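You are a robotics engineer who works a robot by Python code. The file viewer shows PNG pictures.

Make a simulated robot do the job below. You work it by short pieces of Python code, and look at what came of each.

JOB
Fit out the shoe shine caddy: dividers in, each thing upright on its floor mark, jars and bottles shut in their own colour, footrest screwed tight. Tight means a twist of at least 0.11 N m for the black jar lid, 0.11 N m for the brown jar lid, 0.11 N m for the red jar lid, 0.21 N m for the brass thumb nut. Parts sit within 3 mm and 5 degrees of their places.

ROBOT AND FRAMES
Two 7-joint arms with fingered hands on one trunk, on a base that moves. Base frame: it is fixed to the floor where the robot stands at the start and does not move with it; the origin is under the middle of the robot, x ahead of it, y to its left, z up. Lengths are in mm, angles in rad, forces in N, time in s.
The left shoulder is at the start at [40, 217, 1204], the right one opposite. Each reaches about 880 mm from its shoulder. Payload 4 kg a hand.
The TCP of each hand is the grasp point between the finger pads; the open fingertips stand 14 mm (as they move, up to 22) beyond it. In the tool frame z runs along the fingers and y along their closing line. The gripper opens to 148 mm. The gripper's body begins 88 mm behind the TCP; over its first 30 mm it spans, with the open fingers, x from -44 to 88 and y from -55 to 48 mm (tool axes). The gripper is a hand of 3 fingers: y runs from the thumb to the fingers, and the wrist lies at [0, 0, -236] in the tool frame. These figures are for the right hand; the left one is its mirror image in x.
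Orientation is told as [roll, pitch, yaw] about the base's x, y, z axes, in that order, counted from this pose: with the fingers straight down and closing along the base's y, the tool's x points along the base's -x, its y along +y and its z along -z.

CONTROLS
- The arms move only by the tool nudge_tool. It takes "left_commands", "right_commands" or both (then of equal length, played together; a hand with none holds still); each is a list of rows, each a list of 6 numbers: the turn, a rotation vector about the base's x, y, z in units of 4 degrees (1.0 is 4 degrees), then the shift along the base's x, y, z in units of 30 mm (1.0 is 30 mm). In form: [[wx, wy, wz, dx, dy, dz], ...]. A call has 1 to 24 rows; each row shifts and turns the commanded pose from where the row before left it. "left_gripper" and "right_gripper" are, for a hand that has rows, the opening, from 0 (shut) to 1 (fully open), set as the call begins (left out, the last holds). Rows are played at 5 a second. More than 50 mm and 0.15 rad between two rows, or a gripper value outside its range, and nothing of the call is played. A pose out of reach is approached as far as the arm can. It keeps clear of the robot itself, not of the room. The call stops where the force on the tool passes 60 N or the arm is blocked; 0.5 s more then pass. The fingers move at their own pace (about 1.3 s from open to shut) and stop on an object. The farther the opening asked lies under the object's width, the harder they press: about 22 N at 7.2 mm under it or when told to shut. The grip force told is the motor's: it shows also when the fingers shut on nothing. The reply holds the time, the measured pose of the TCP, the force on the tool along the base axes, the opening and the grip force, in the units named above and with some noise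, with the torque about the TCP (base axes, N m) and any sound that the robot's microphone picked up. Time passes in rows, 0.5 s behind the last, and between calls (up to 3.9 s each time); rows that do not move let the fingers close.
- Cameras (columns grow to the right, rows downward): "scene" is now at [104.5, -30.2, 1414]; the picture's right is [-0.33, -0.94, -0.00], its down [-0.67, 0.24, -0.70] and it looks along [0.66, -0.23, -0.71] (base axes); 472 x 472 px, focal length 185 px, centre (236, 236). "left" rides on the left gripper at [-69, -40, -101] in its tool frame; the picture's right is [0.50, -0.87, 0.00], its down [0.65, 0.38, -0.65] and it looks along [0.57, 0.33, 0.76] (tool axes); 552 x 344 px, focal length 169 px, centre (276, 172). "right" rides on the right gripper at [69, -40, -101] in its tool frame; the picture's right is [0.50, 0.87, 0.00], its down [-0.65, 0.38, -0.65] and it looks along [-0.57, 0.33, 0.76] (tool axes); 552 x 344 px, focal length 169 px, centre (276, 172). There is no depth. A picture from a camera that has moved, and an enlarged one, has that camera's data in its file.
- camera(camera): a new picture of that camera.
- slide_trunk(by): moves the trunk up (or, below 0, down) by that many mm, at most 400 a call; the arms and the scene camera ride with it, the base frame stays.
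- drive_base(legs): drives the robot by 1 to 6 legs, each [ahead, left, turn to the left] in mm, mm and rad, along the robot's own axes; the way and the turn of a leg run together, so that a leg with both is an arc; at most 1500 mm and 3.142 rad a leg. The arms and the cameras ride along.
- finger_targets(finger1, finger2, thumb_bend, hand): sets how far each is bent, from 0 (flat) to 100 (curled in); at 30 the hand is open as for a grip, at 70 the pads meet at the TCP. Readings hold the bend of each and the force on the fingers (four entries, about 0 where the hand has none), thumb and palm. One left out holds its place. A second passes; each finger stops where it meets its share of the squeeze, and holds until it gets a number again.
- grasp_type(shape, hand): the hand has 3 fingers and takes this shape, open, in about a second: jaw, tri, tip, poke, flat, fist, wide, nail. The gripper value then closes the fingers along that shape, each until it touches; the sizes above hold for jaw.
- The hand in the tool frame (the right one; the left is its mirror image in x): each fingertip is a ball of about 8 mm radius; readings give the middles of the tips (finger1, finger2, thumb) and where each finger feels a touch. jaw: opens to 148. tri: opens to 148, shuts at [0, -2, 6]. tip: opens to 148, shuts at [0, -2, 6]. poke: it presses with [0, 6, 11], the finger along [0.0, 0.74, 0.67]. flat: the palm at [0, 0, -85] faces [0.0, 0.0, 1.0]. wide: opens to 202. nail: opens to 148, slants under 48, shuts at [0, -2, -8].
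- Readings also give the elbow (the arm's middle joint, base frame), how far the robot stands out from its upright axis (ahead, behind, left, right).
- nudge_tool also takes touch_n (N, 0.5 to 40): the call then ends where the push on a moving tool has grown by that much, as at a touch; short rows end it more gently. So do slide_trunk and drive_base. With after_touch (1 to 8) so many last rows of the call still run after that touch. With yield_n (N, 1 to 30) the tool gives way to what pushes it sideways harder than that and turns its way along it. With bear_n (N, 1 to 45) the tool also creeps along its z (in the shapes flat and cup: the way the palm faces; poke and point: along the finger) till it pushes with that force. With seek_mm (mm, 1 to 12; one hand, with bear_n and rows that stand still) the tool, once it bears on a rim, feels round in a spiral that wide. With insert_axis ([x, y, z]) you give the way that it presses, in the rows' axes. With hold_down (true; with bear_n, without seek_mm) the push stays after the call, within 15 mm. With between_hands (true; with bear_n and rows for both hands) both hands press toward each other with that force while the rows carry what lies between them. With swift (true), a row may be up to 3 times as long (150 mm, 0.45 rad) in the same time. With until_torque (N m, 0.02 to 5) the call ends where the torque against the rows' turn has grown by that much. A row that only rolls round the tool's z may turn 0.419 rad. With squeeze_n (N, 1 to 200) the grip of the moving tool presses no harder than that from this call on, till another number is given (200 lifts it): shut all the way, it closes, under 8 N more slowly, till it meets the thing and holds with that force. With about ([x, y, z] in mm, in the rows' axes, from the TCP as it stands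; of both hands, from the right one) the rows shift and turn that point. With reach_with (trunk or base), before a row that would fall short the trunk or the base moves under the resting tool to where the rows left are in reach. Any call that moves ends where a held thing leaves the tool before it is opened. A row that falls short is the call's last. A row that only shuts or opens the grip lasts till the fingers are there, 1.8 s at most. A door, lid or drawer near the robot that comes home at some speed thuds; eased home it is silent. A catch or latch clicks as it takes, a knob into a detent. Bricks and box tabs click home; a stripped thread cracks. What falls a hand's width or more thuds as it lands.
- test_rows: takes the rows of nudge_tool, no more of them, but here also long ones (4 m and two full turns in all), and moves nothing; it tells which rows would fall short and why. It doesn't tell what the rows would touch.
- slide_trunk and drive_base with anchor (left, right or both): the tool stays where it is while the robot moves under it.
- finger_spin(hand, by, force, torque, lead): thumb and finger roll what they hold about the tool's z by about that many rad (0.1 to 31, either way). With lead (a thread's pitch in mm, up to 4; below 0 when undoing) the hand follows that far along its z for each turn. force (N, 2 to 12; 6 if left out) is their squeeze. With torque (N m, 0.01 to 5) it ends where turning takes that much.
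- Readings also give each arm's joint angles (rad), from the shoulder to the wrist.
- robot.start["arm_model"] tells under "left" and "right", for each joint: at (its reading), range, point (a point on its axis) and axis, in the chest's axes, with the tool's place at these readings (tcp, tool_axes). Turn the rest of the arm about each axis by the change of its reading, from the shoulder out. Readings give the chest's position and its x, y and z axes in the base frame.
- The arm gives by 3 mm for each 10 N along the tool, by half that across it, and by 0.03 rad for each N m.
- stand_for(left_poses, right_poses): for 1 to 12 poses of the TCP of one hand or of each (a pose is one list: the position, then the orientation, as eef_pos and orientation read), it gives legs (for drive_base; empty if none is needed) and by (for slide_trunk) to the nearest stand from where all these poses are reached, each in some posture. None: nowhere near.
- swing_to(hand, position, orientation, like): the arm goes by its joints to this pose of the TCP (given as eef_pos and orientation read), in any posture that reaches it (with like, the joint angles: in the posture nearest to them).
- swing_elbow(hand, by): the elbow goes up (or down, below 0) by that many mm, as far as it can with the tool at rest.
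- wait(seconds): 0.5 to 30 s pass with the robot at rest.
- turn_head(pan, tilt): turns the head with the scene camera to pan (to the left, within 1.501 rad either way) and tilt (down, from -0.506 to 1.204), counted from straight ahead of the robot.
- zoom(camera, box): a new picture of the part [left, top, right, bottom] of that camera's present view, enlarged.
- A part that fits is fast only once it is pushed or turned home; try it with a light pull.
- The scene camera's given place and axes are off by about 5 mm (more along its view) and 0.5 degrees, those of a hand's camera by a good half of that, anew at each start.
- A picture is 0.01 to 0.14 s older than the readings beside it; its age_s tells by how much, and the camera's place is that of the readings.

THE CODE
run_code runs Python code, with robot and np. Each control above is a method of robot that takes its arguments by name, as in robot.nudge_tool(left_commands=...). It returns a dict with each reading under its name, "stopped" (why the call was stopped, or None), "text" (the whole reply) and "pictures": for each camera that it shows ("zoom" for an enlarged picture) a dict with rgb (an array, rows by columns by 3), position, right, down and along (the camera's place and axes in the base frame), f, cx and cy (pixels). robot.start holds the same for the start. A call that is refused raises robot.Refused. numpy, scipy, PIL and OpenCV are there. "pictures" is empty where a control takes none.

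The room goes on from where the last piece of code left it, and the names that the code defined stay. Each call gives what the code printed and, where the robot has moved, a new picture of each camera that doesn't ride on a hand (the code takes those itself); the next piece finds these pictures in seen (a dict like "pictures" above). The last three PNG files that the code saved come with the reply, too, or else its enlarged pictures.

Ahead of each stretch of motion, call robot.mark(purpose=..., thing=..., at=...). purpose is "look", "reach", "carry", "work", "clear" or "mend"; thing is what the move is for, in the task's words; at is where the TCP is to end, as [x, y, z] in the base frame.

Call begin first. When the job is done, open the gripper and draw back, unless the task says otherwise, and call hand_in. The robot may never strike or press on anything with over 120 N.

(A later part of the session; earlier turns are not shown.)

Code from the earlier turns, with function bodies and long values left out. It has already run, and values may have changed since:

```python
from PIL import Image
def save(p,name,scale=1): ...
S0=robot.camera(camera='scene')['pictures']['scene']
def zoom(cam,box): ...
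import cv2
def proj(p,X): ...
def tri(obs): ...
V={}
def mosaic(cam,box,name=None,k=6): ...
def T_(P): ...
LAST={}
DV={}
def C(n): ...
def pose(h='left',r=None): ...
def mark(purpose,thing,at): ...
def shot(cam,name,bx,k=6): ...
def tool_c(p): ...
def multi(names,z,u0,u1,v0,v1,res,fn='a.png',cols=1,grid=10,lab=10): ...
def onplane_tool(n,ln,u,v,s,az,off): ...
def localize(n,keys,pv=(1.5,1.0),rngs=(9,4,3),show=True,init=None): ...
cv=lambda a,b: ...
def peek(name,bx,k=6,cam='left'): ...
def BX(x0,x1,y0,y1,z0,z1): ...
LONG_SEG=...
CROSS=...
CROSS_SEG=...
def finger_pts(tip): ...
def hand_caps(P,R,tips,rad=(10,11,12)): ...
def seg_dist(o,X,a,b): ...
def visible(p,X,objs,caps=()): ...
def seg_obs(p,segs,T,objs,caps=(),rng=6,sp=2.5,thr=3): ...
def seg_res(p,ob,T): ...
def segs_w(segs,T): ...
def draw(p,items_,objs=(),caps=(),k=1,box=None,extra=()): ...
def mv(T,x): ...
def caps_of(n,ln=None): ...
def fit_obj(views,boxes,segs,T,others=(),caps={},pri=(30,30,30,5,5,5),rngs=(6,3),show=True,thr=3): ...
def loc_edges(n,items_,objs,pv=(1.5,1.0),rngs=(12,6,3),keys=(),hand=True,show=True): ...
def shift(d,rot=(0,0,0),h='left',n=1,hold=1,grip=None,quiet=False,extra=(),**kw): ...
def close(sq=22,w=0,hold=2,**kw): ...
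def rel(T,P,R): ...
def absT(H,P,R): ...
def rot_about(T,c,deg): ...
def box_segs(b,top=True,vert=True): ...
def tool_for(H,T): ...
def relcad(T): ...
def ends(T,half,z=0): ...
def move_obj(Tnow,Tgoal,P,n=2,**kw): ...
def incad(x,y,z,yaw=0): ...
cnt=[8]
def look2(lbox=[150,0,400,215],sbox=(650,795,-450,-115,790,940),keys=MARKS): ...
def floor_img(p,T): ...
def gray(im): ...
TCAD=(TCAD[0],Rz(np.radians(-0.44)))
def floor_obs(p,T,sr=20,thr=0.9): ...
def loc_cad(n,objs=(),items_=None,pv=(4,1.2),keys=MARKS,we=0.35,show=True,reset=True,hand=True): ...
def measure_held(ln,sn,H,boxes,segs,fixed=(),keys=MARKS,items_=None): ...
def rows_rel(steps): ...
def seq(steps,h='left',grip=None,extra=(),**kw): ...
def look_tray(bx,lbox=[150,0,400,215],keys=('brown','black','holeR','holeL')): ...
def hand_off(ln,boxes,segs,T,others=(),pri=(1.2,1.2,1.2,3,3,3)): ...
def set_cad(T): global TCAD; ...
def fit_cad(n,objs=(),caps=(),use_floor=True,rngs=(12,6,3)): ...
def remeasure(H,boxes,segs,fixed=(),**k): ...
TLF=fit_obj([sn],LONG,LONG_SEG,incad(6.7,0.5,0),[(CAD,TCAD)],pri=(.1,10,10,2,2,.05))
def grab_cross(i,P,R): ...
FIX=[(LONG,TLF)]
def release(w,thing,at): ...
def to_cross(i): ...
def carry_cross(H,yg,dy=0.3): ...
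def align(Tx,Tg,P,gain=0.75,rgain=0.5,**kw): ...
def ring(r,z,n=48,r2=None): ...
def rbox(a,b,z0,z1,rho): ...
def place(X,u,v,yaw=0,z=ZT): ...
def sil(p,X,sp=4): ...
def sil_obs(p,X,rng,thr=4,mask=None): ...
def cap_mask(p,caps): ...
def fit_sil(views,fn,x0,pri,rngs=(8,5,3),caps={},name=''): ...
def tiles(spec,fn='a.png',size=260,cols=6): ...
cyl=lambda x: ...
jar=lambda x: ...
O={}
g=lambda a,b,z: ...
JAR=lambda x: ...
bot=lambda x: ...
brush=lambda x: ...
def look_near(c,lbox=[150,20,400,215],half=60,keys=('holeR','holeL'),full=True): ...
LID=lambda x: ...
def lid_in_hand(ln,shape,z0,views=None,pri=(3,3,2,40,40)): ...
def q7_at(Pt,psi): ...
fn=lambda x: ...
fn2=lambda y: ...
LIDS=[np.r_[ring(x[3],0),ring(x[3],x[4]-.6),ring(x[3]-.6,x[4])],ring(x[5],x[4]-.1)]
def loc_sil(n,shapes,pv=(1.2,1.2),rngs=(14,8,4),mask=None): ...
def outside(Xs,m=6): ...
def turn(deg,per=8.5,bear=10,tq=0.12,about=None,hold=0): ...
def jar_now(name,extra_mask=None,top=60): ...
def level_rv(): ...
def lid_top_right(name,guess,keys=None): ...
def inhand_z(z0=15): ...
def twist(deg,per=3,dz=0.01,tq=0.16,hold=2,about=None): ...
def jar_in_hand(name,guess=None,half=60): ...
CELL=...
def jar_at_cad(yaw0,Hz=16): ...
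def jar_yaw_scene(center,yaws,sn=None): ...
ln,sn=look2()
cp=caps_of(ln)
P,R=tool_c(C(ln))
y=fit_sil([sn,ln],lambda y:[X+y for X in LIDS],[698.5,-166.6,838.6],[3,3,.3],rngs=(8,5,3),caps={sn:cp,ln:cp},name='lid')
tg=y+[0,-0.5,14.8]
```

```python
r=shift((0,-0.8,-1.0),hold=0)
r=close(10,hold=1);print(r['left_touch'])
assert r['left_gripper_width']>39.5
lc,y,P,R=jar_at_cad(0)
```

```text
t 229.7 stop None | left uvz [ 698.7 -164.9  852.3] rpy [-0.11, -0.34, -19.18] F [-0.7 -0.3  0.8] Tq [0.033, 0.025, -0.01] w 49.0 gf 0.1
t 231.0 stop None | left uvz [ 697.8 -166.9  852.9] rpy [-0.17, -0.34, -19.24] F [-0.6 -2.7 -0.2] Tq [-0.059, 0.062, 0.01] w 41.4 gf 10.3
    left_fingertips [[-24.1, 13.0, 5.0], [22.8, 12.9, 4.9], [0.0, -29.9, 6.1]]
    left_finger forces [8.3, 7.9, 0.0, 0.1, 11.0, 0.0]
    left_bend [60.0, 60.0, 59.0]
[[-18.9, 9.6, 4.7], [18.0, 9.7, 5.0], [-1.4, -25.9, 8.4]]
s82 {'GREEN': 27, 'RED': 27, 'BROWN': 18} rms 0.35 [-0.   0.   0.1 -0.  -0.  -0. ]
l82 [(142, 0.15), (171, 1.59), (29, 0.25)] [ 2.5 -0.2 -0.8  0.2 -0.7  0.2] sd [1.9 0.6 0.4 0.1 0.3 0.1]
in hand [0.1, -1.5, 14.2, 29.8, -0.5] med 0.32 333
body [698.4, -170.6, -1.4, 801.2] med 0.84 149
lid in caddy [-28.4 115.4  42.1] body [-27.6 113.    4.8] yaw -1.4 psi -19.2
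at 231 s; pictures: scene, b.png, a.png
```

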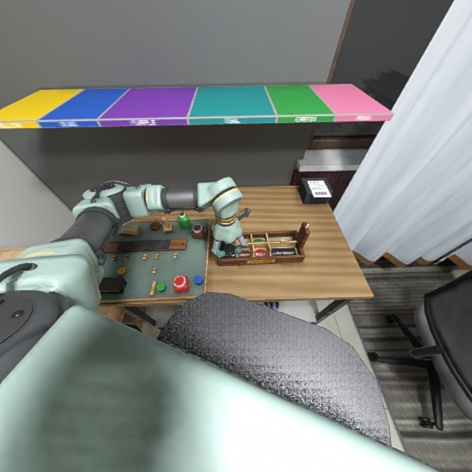

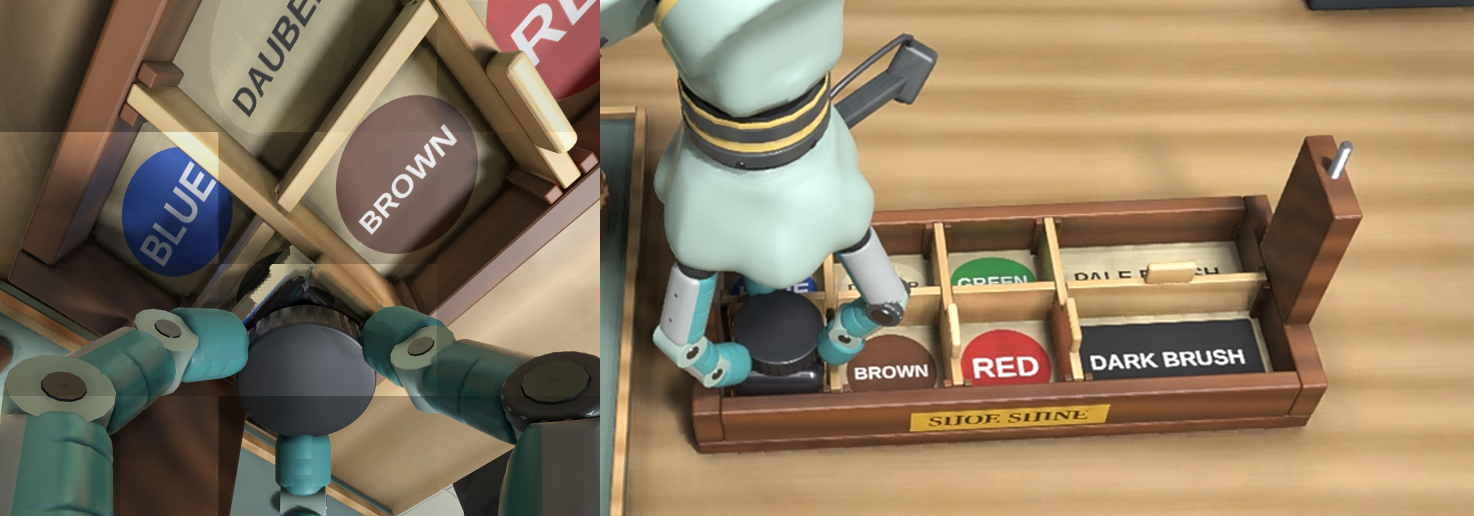

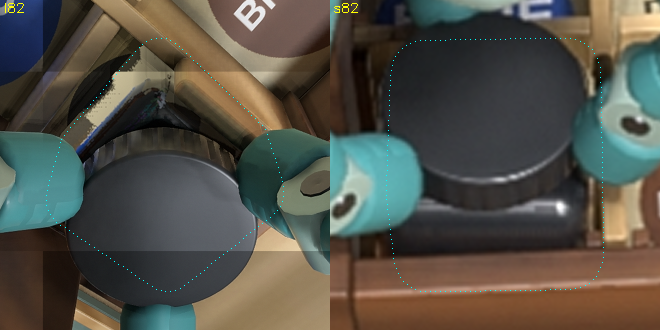

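```python
r=seq([(0,0,2.2),(1.8,0.6,0),(1.9,0.6,0),(0,0,-1.2)],extra=('left_touch','left_finger forces'))
lc,y,P,R=jar_at_cad(0)
```

```text
t 232.2 stop None | left uvz [ 699.  -167.6  854.6] rpy [-0.34, -0.29, -19.41] F [-4.5 -4.2 -0.1] Tq [-0.09, 0.059, -0.03] w 41.7 gf 9.6
    left_touch [[-18.7, 8.6, 4.4], [19.3, 10.3, 5.1], [0.6, -27.6, 10.0]]
    left_finger forces [7.4, 7.2, 0.0, 0.1, 12.1, 0.1]
s83 {'GREEN': 27, 'RED': 27, 'BROWN': 22} rms 0.21 [-0.   0.   0.2 -0.  -0.1  0. ]
l83 [(148, 0.15), (176, 1.51), (28, 0.27)] [ 0.3 -1.6 -0.2  0.3  0.3  0.7] sd [1.1 0.6 0.4 0.1 0.2 0.1]
in hand [0.4, -2.0, 14.5, 37.0, -2.4] med 0.31 335
body [699.9, -169.8, 2.1, 798.4] med 1.04 130
lid in caddy [-26.4 115.1  42.3] body [-26.  113.7   1.9] yaw 2.1 psi -19.4
at 232 s; pictures: scene, b.png, a.png
```

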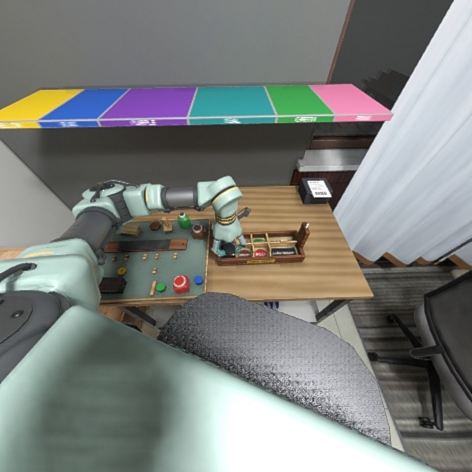

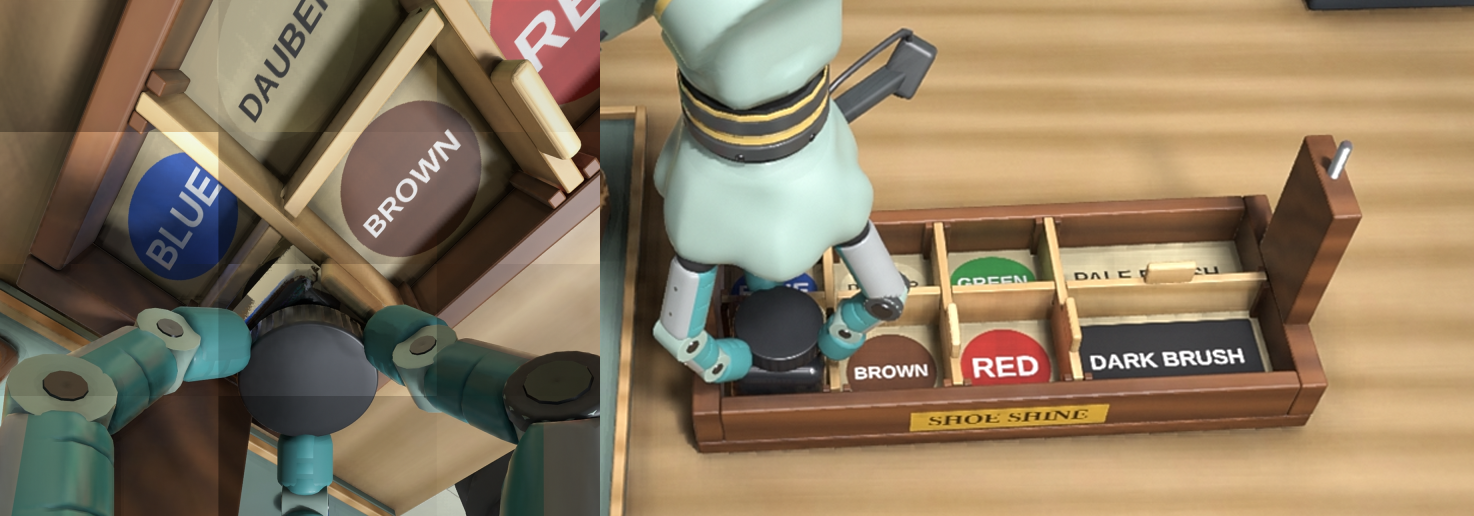

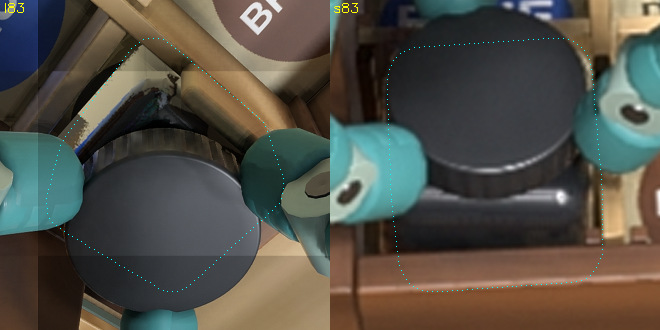

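```python
print(LAST['left_fingertips'],LAST['left_bend'])
a=zoom('scene',[218,232,246,266]);b=zoom('left',[270,100,340,170])
p=C(sn);TD=FIX[3][1];ln='l%d'%cnt[0];sn='s%d'%cnt[0]
c1=draw(C(sn),[(CROSS_SEG+box_segs(CROSS[3]),TD),(LONG_SEG,TLF)],[],(),4,box=(90,220,290,400))
c2=draw(C(ln),[(CROSS_SEG+box_segs(CROSS[3]),TD),(LONG_SEG,TLF)],[],(),1.0,box=(420,280,1220,1000))
Image.fromarray(np.hstack([c1,c2])).save('a.png')
```

```text
[[-24.1, 13.0, 5.0], [23.9, 11.5, 5.4], [-0.8, -30.0, 6.1]] [60.0, 60.0, 58.0]
at 232 s; pictures: a.png
```

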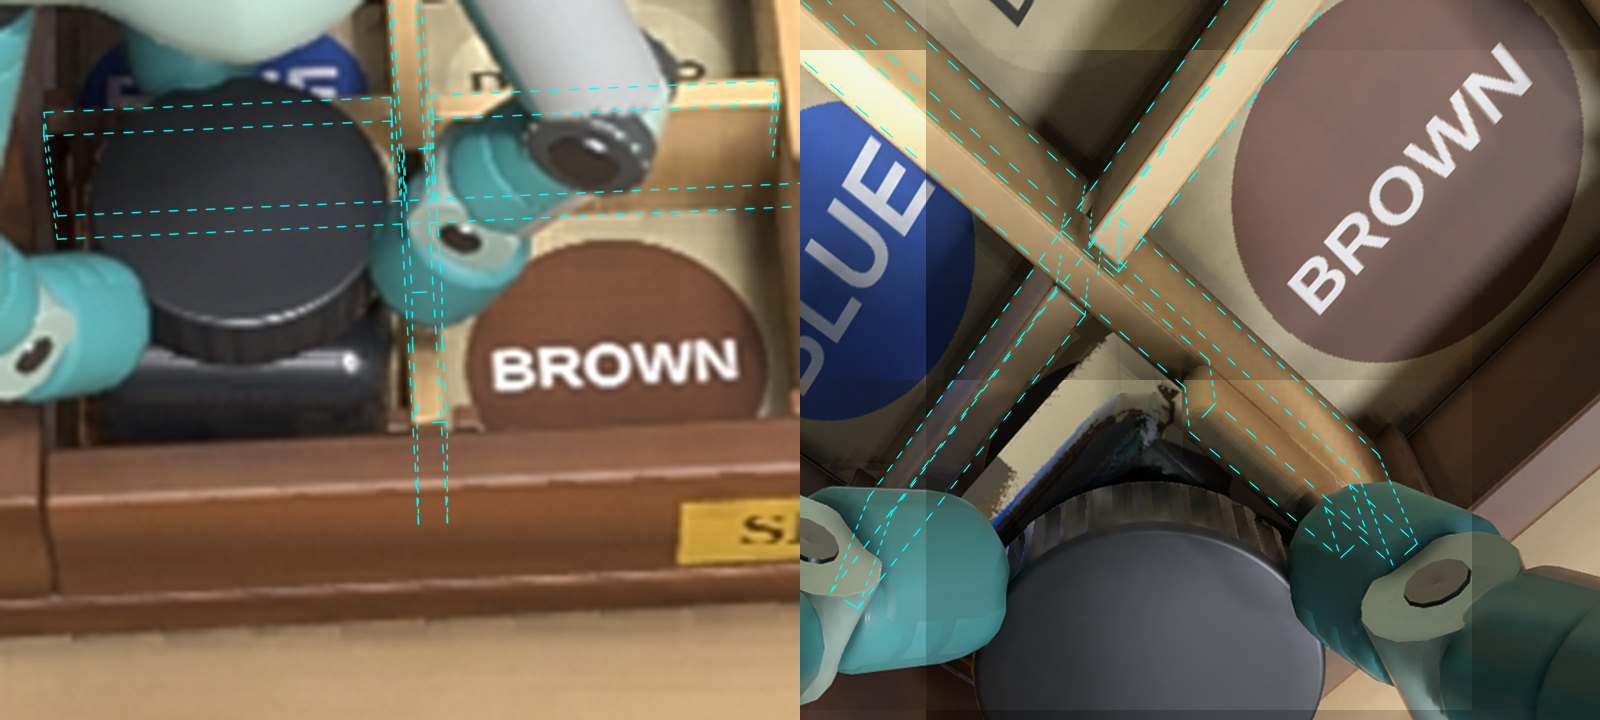

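```python
r=seq([(-1.2,-0.8,1),(0,0,4),(2.5,2.2,0)],extra=('left_touch','left_finger forces'))
lc,y,P,R=jar_at_cad(0)
```

```text
t 233.6 stop None | left uvz [ 705.3 -161.3  858.6] rpy [-0.17, -0.34, -19.13] F [-0.1  0.4 -1.4] Tq [0.039, -0.016, 0.01] w 41.2 gf 10.6
    left_touch [[-19.7, 9.8, 4.8], [19.1, 10.6, 5.4], [0.6, -24.4, 6.7]]
    left_finger forces [9.0, 7.9, 0.0, 0.0, 9.6, 0.1]
s84 {'GREEN': 27, 'RED': 27, 'BROWN': 26} rms 0.13 [-0.1 -0.1 -0.1 -0.   0.   0.1]
l84 [(152, 0.17), (168, 1.39), (48, 0.25)] [ 6.3 -1.5 -0.5  0.2  1.6  1.4] sd [1.9 0.6 0.4 0.1 0.3 0.2]
in hand [0.3, -1.5, 14.7, 12.3, 6.8] med 0.39 316
body [703.8, -164.2, -0.1, 801.6] med 0.51 141
lid in caddy [-22.4 119.4  47. ] body [-22.1 119.4   5.2] yaw -0.1 psi -19.1
at 234 s; pictures: scene, b.png, a.png
```

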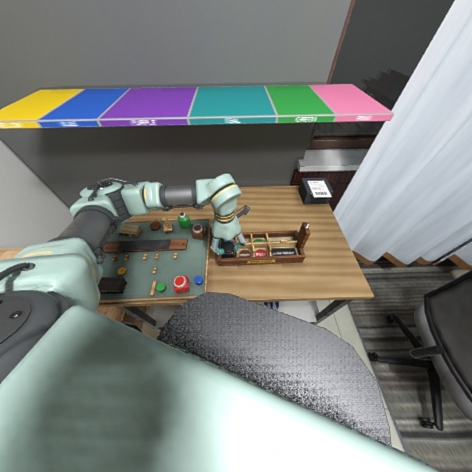

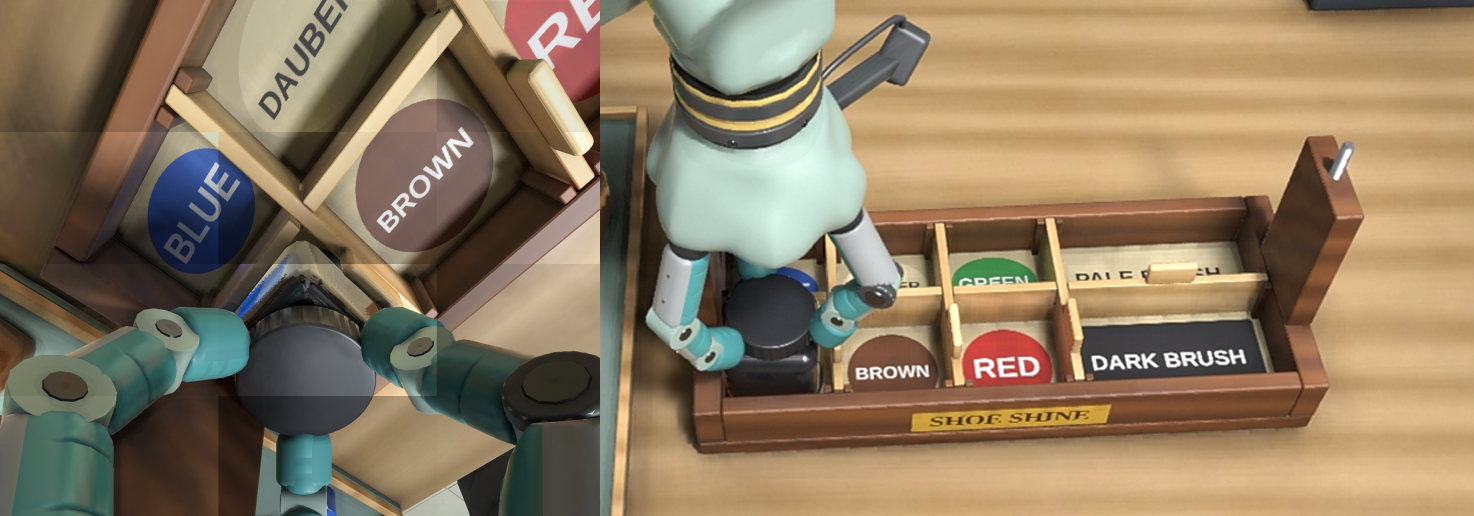

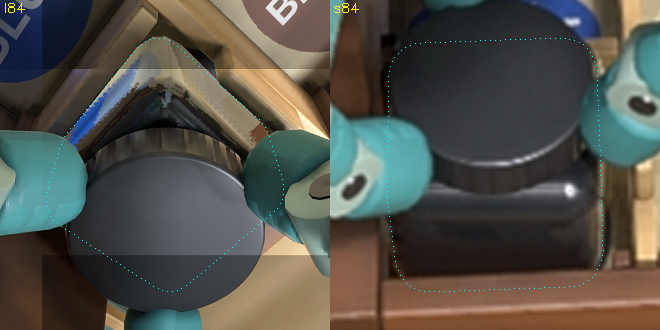

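```python
r=seq([(-1.6,-1.4,-1),(0,0,-1.5),(0,0,-1)],touch_n=2,extra=('left_touch','left_finger forces'))
lc,y,P,R=jar_at_cad(0)
```

```text
t 234.8 stop None | left uvz [ 703.  -164.4  854.8] rpy [-0.17, -0.34, -19.13] F [ 0.6 -0.6 -0.7] Tq [0.003, -0.032, -0.02] w 41.2 gf 9.6
    left_touch [[-20.0, 9.6, 4.9], [18.5, 10.0, 6.5], [0.7, -23.2, 5.9]]
    left_finger forces [9.1, 7.4, 0.1, 0.1, 9.9, 0.0]
s85 {'GREEN': 27, 'RED': 30, 'BROWN': 26} rms 0.18 [-0.  -0.  -0.1  0.   0.   0.1]
l85 [(148, 0.15), (166, 1.51), (46, 0.32)] [ 0.5 -0.5  0.2  1.3  0.9 -0.1] sd [1.2 0.6 0.4 0.1 0.2 0.1]
in hand [0.2, -1.5, 14.6, 13.8, 5.7] med 0.41 312
body [701.6, -165.6, -0.6, 795.2] med 0.82 129
lid in caddy [-24.1 117.2  43.6] body [-24.2 118.   -1.2] yaw -0.6 psi -19.2
at 235 s; pictures: scene, b.png, a.png
```

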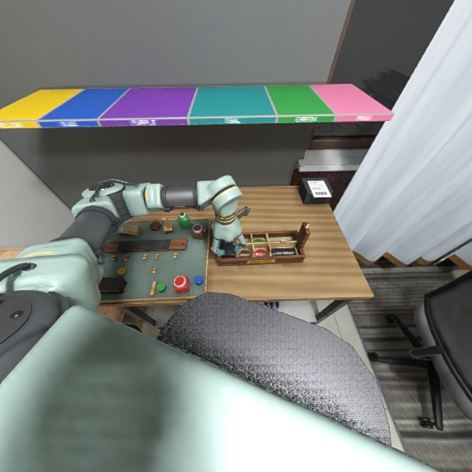

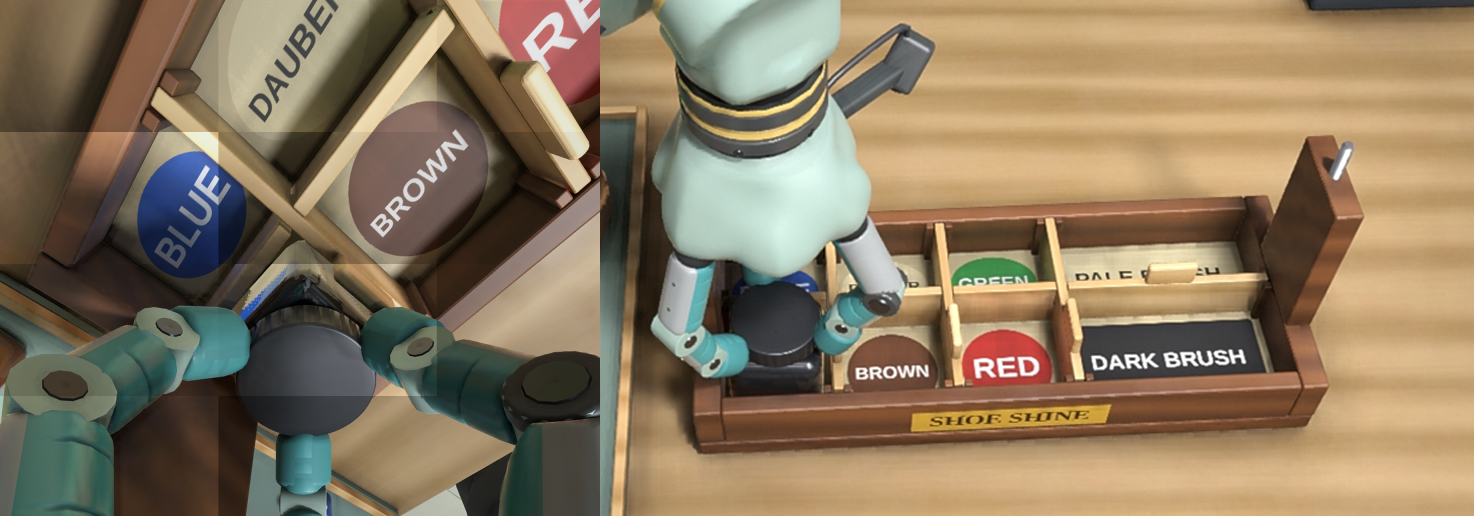

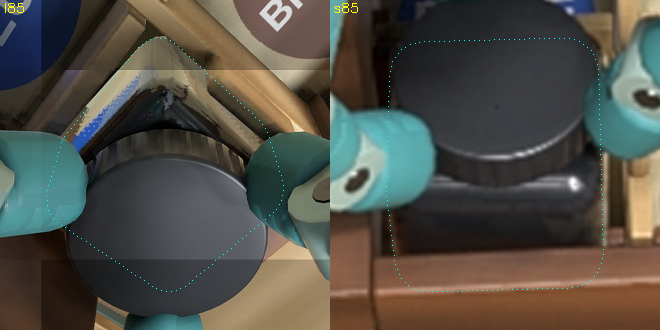

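```python
mark('clear','black jar',(702,-166,940))
r=shift((0,0,0.3),hold=0,grip=49,squeeze_n=22,extra=('left_touch',))
assert r['left_finger_force']<2
r=seq([(0,-0.3,6),(0,-0.7,16),(0,-1,30),(0,0,35)])
m=mosaic('scene',[0,78,400,134],'shelf',k=4)
a=cv2.resize(S0['rgb'][98:140,165:445],None,fx=5.7,fy=5.7,interpolation=cv2.INTER_CUBIC)
Image.fromarray(np.vstack([m['rgb'][:,:a.shape[1]],a])).save('a.png')
shot('scene','s86',(545,900,-450,370,785,860));DV['s86']=np.array([0,-.1,0,0,0,.15]);save(V['s86'],'b.png')
```

```text
t 235.8 stop None | left uvz [ 702.  -164.2  856. ] rpy [-0.17, -0.34, -19.13] F [-0.   0.5  0.3] Tq [-0.008, 0.018, -0.02] w 46.1 gf 0.0
    left_touch None
t 237.3 stop None | left uvz [ 701.9 -167.5  941.3] rpy [-0.06, -0.57, -19.18] F [ 0.6  0.2 -0.4] Tq [-0.014, -0.017, 0.01] w 48.2 gf 0.1
at 237 s; pictures: scene, a.png, b.png
```

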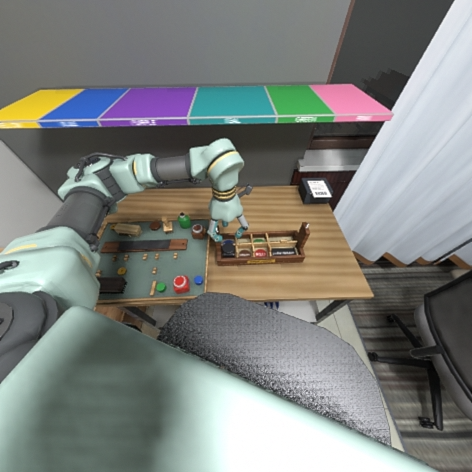

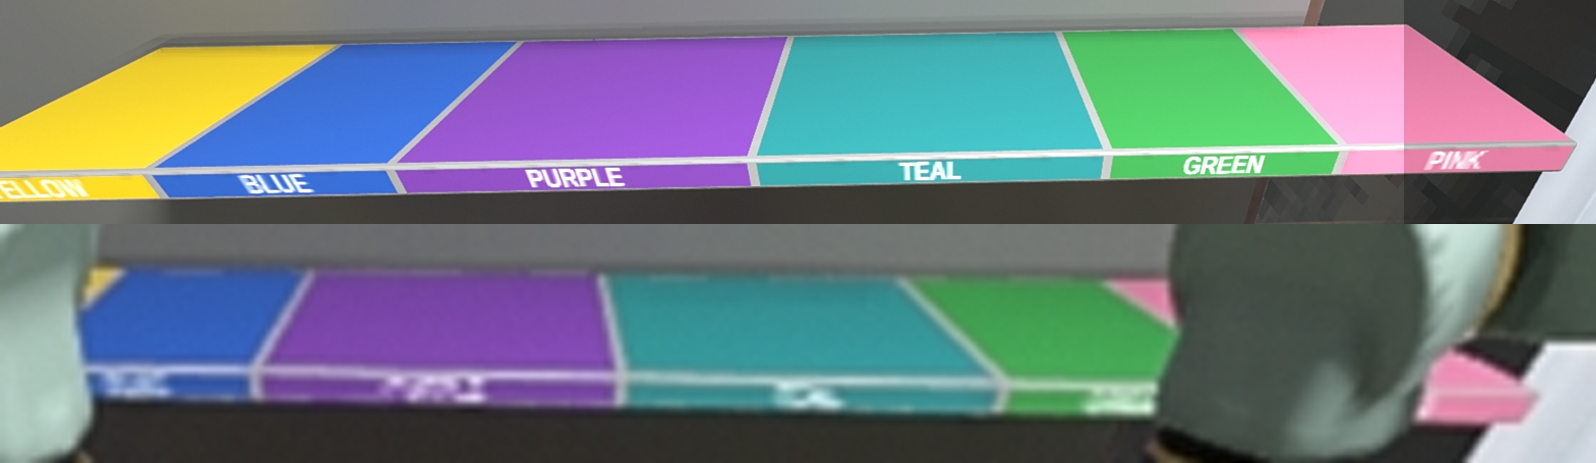

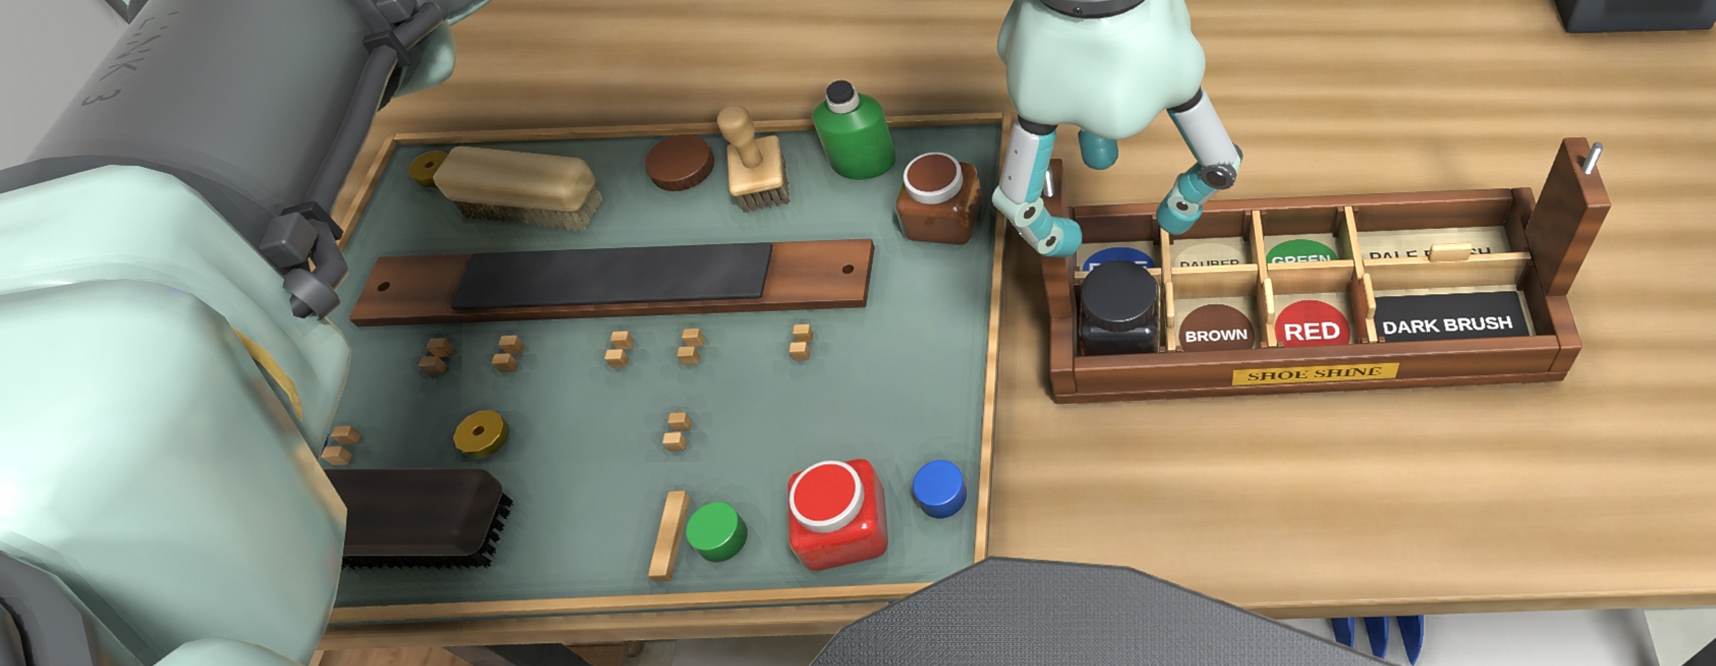

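```python
import inspect
ln,sn=look_near((868,151,800));print(ln,sn,V[sn]['rgb'].shape)
save(V[sn],'a.png',1.0)
save(V[ln],'b.png',0.6)
p=robot.camera(camera='scene')['pictures']['scene'];save(p,'c.png',2)
```

```text
l86 s86 (666, 1716, 3)
at 237 s; pictures: a.png, b.png, c.png
```

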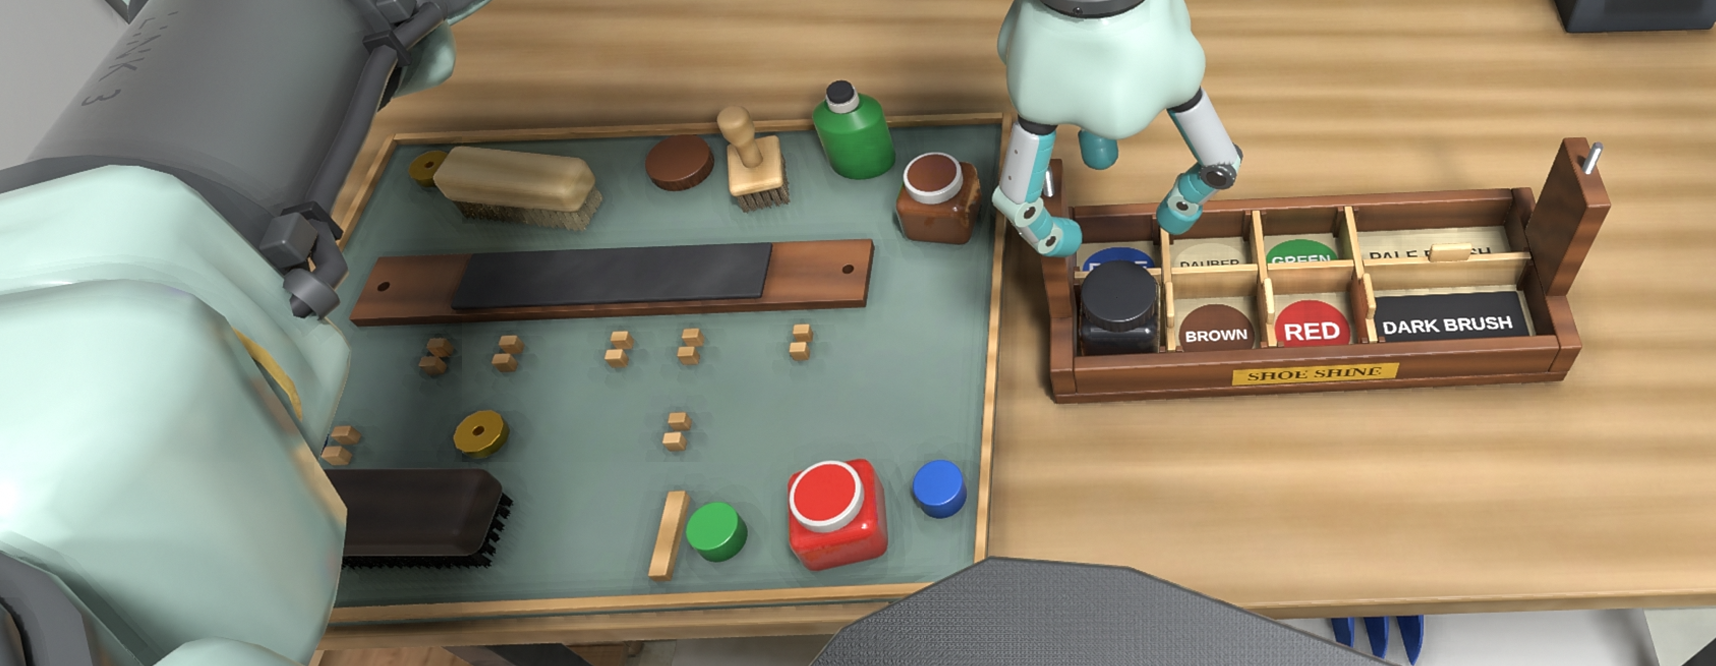

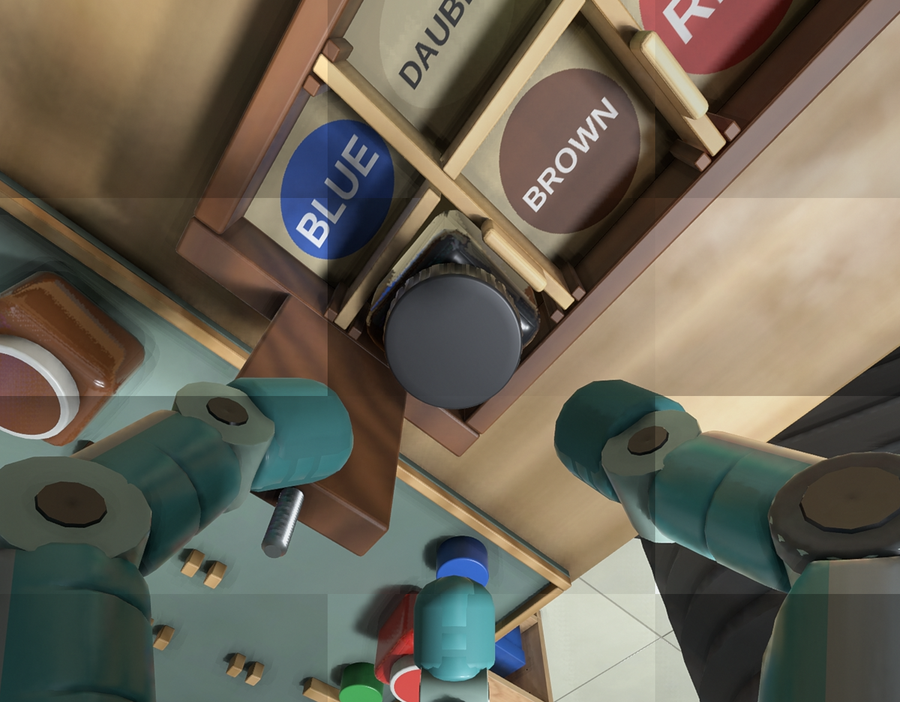

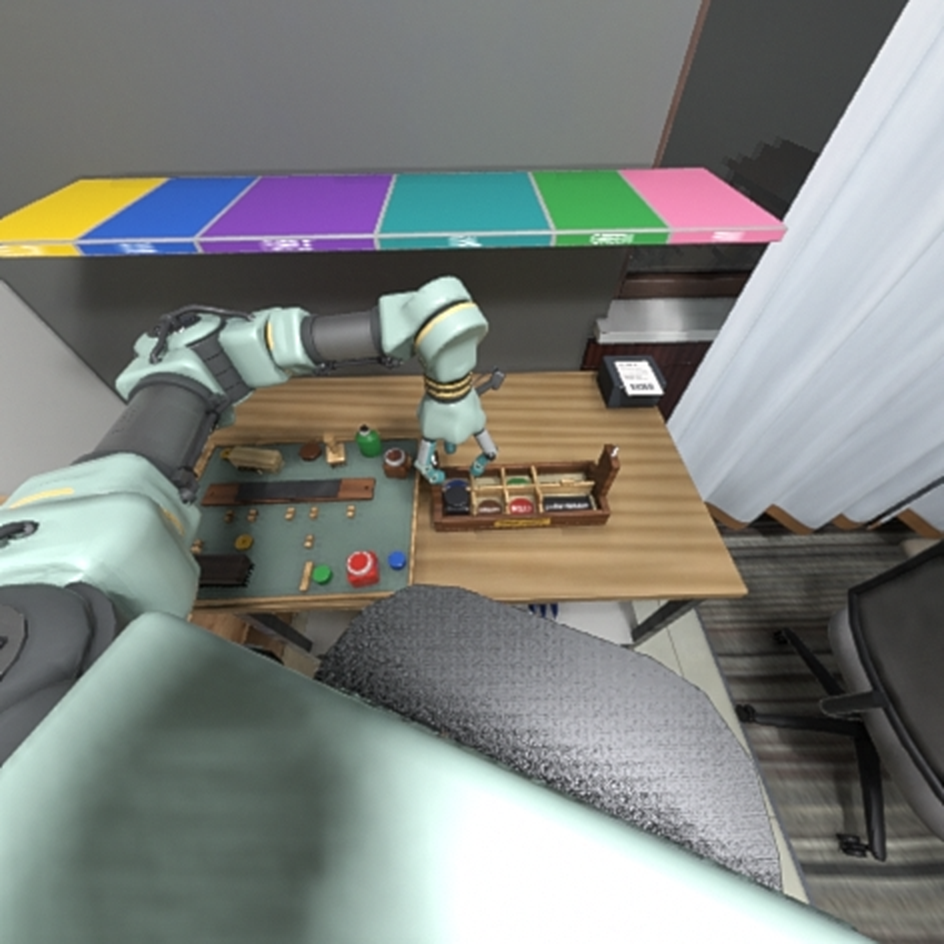

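```python
p=robot.camera(camera='right')['pictures']['right'];save(p,'a.png',2.5)
print(p['position'],T_(p['position']),T_(p['along']))
q=robot.camera(camera='left')['pictures']['left'];save(q,'b.png',2.5)
print(list(V.keys())[:20])
```

```text
[  27.  -761.2 1209.6] [ 323.5 -689.6 1209.6] [ 0.6  0.1 -0.8]
['s0', 'r0', 'l0', 's1', 'l1', 'r1', 'l2', 'l3', 's3', 's3t', 'l4', 's4', 's4t', 'l5', 'l6', 'l7', 's7', 'l8', 's8', 'l9']
at 237 s; pictures: a.png, b.png
```

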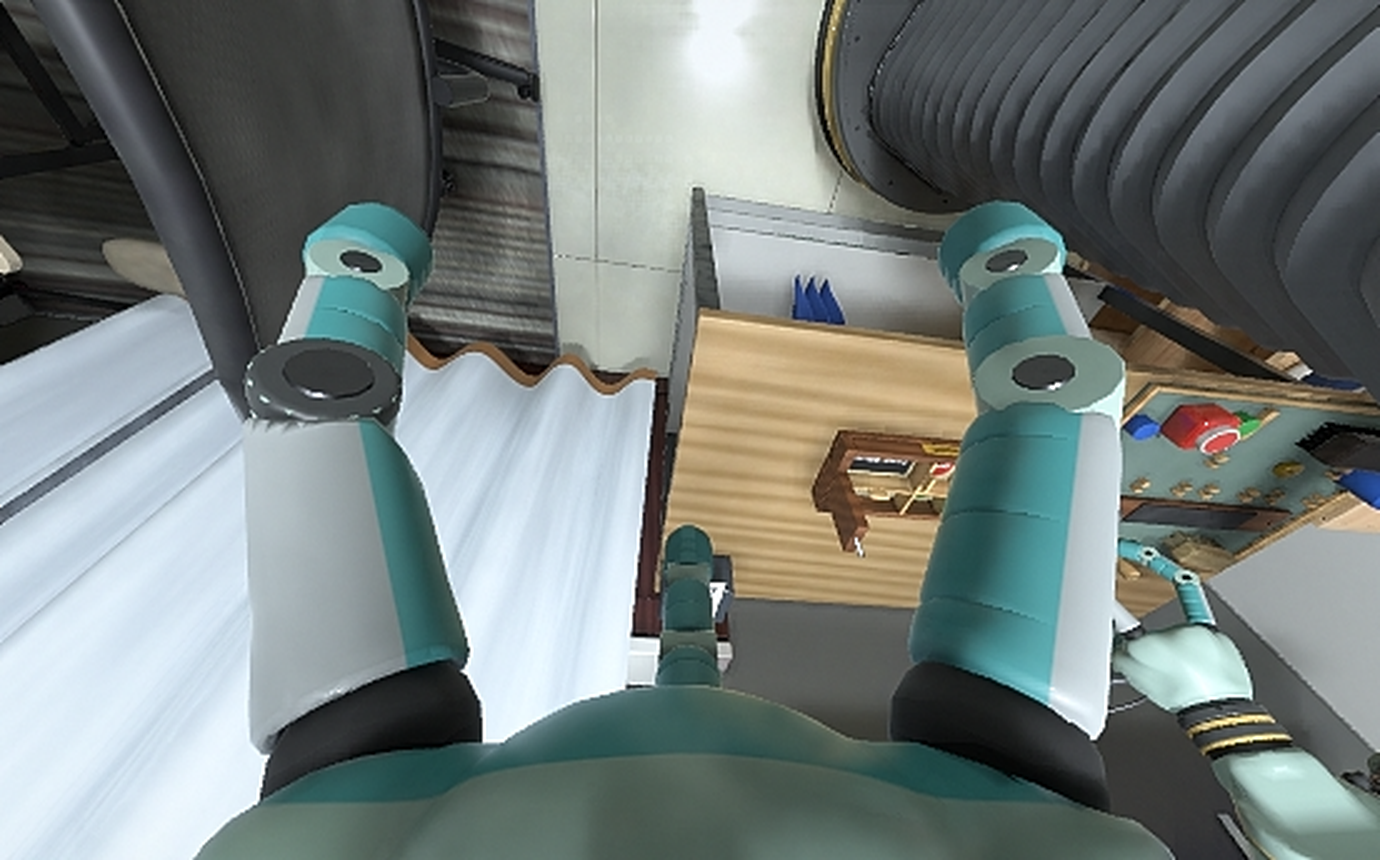

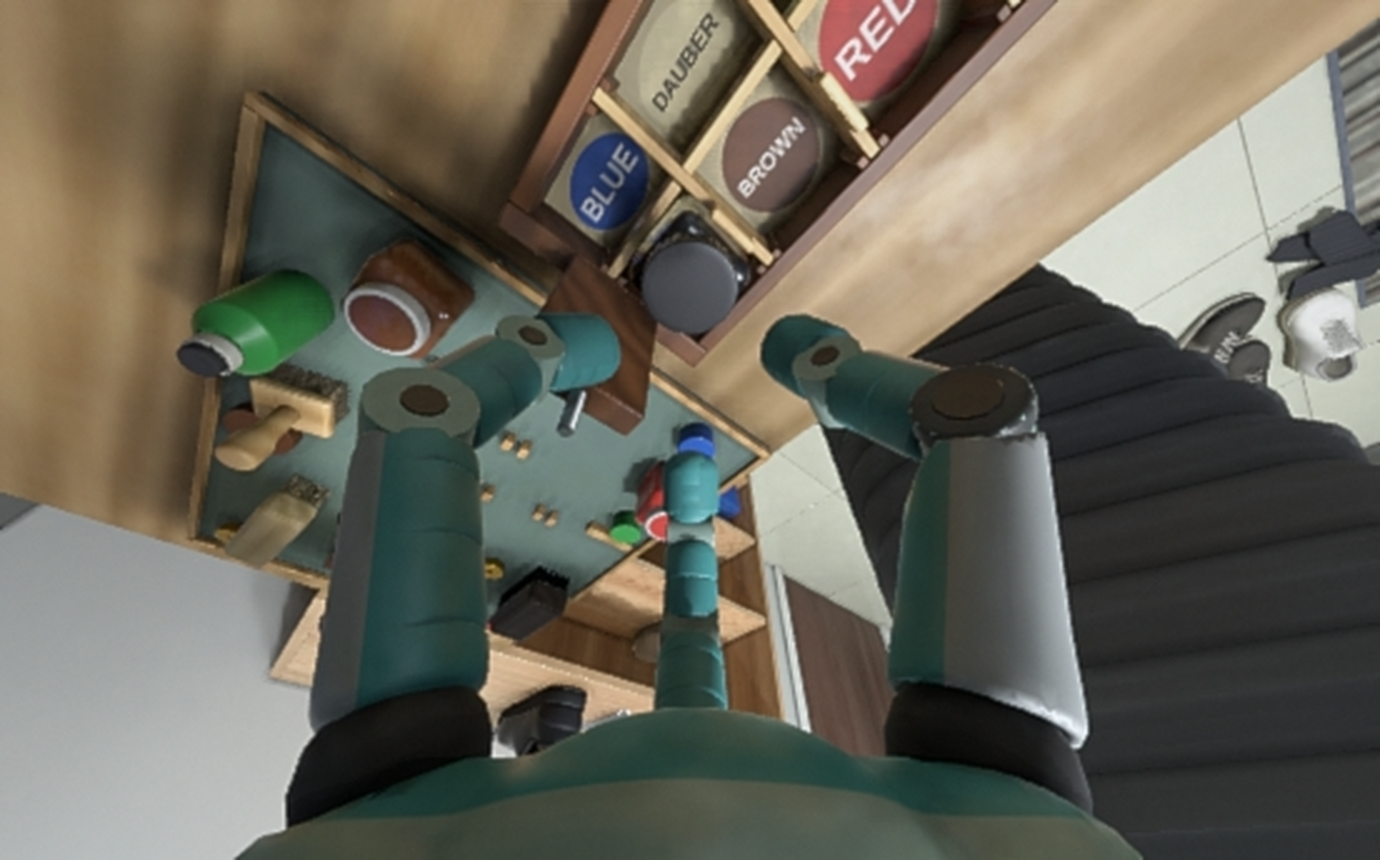

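```python
print(type(S0), S0.keys() if isinstance(S0,dict) else None)
V['S0']=S0 if 'rgb' in S0 else S0['scene']
a=C('S0');b=C('shelf')
A=[(256,368),(621,376),(1002,383),(1538,396),(622,406)];B=[(391,167),(752,157),(1109,150),(1575,143),(755,186)]
for p_,q_ in zip(A,B):
    print(tri([(a,165+p_[0]/5.7,98+(p_[1]-224)/5.7,1),(b,q_[0],q_[1],1)]))
print(a['position'],b['position'])
print(T_(LAST['left_elbow']) if 'left_elbow' in LAST else [k for k in LAST])
```

```text
<class 'dict'> dict_keys(['position', 'right', 'down', 'along', 'f', 'cx', 'cy', 'age_s', 'rgb', 'cam'])
(array([ 887.5,  164.1, 1202.9]), array([0.8, 0.8]))
(array([ 893.4,  -73.9, 1200.7]), array([0.2, 0.2]))
(array([ 899.2, -317.7, 1198.1]), array([0., 0.]))
(array([ 899.1, -646. , 1195.4]), array([0.5, 0.5]))
(array([ 878.6,  -75.3, 1187.9]), array([0.7, 0.7]))
[ 114.1   10.9 1407.2] [ 329.6 -184.1 1397.8]
[ 690.6  115.6 1144.6]
at 237 s; pictures: none, as the robot has not moved
```

```python
localize(sn,('holeR','holeL','brown'))
P,R=pose();cp=hand_caps(P,R,LAST['left_fingertips'])
JB=lambda name:([BX(-24,24,-24,24,0,55)],incad(*CELL[name][:2],0))
print(CELL)
fit_cad(sn,FIX+[JB('BLACK')],cp)
x=fit_sil([sn],lambda x:LID(x),O['brownlid'][:2],[5,5],name='brownlid')
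y=fit_sil([sn],JAR,O['brown'],[5,5,10],name='brown')
z=fit_sil([sn],JAR,O['red'],[5,5,10],name='red')
tiles([(sn,LID(x)),(sn,JAR(y)),(sn,JAR(z))],size=400,cols=3)
for ps in (150,200,210): print(ps,q7_at((866,151,802),ps),q7_at((810,-44,846),ps))
```

```text
s86 {'holeR': 24, 'holeL': 24, 'brown': 41} rms 0.22 [-0.1 -0.   0.3  0.   0.1 -0.1]
{'BLACK': (-24.25, 117.7), 'BROWN': (-24.25, 56.6), 'RED': (-24.25, -4.5), 'BLUE': (30.75, 117.7), 'DAUB': (30.75, 56.6), 'GREEN': (30.75, -4.5), 'DARK': (-24.25, -91.6), 'PALE': (30.75, -91.6)}
caddy [ 727.  -283.2  796.4] 0.58 141 0.25
brownlid [868.0, 151.3] med 0.1 52
brown [810.2, -44.1, -10.6] med 0.28 106
red [586.5, -6.7, 10.9] med 0.28 142
150 ([0.7, 1.0, -0.63, 1.21, -2.64, 1.9, 0.83], np.float64(0.0)) ([0.86, 0.83, -0.84, 1.64, -2.79, 2.19, 1.27], np.float64(0.0))
200 ([0.65, 0.95, -0.49, 1.21, -2.77, 1.99, 1.62], np.float64(0.0)) ([0.84, 0.82, -0.8, 1.64, -2.82, 2.21, 2.11], np.float64(0.0))
210 ([0.64, 0.94, -0.47, 1.21, -2.78, 2.0, 1.78], np.float64(0.0)) ([0.83, 0.82, -0.8, 1.64, -2.82, 2.22, 2.28], np.float64(0.0))
at 237 s; pictures: a.png
```

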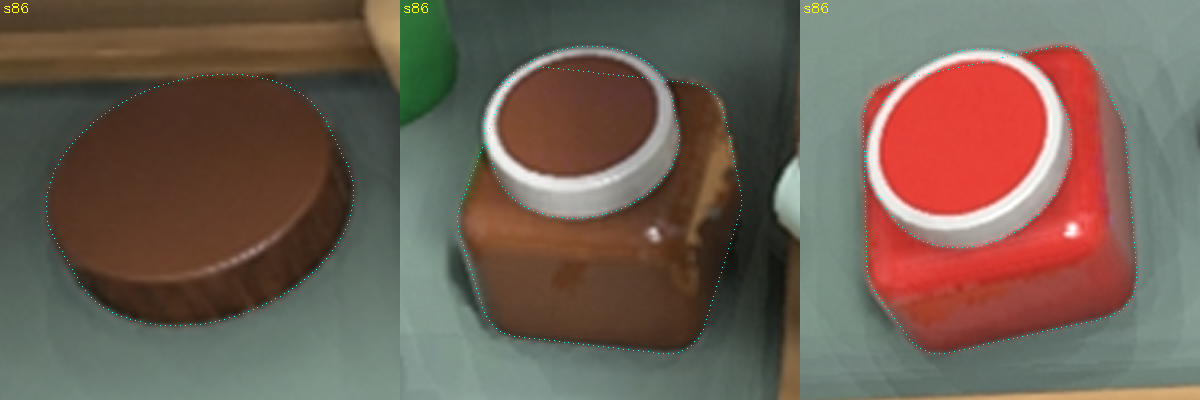

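```python
O['brownlid'][:2]=x;O['brown']=y;O['red']=z
m=mosaic('left',[40,80,170,240],'l86b');m['state']=dict(LAST);DV['l86b']=np.zeros(6)
def crop(n,Xc,half,size=520):
    p=C(n);c=proj(p,np.array(Xc,float));d=(np.array(Xc)-p['position'])@p['along'];hw_=half*p['f']/d;k=size/2/hw_
    M=np.array([[k,0,size/2-k*c[0]+.5*k-.5],[0,k,size/2-k*c[1]+.5*k-.5]]);im=cv2.warpAffine(p['rgb'],M,(size,size),flags=cv2.INTER_CUBIC)
    q=dict(p,rgb=im,f=p['f']*k,cx=(p['cx']-c[0])*k+size/2,cy=(p['cy']-c[1])*k+size/2);return q
qs=[crop(n,(848,88,825),60) for n in ('s86','l86b','s0')]
Image.fromarray(np.hstack([q['rgb'] for q in qs])).save('a.png')
```

```text
at 237 s; pictures: a.png
```

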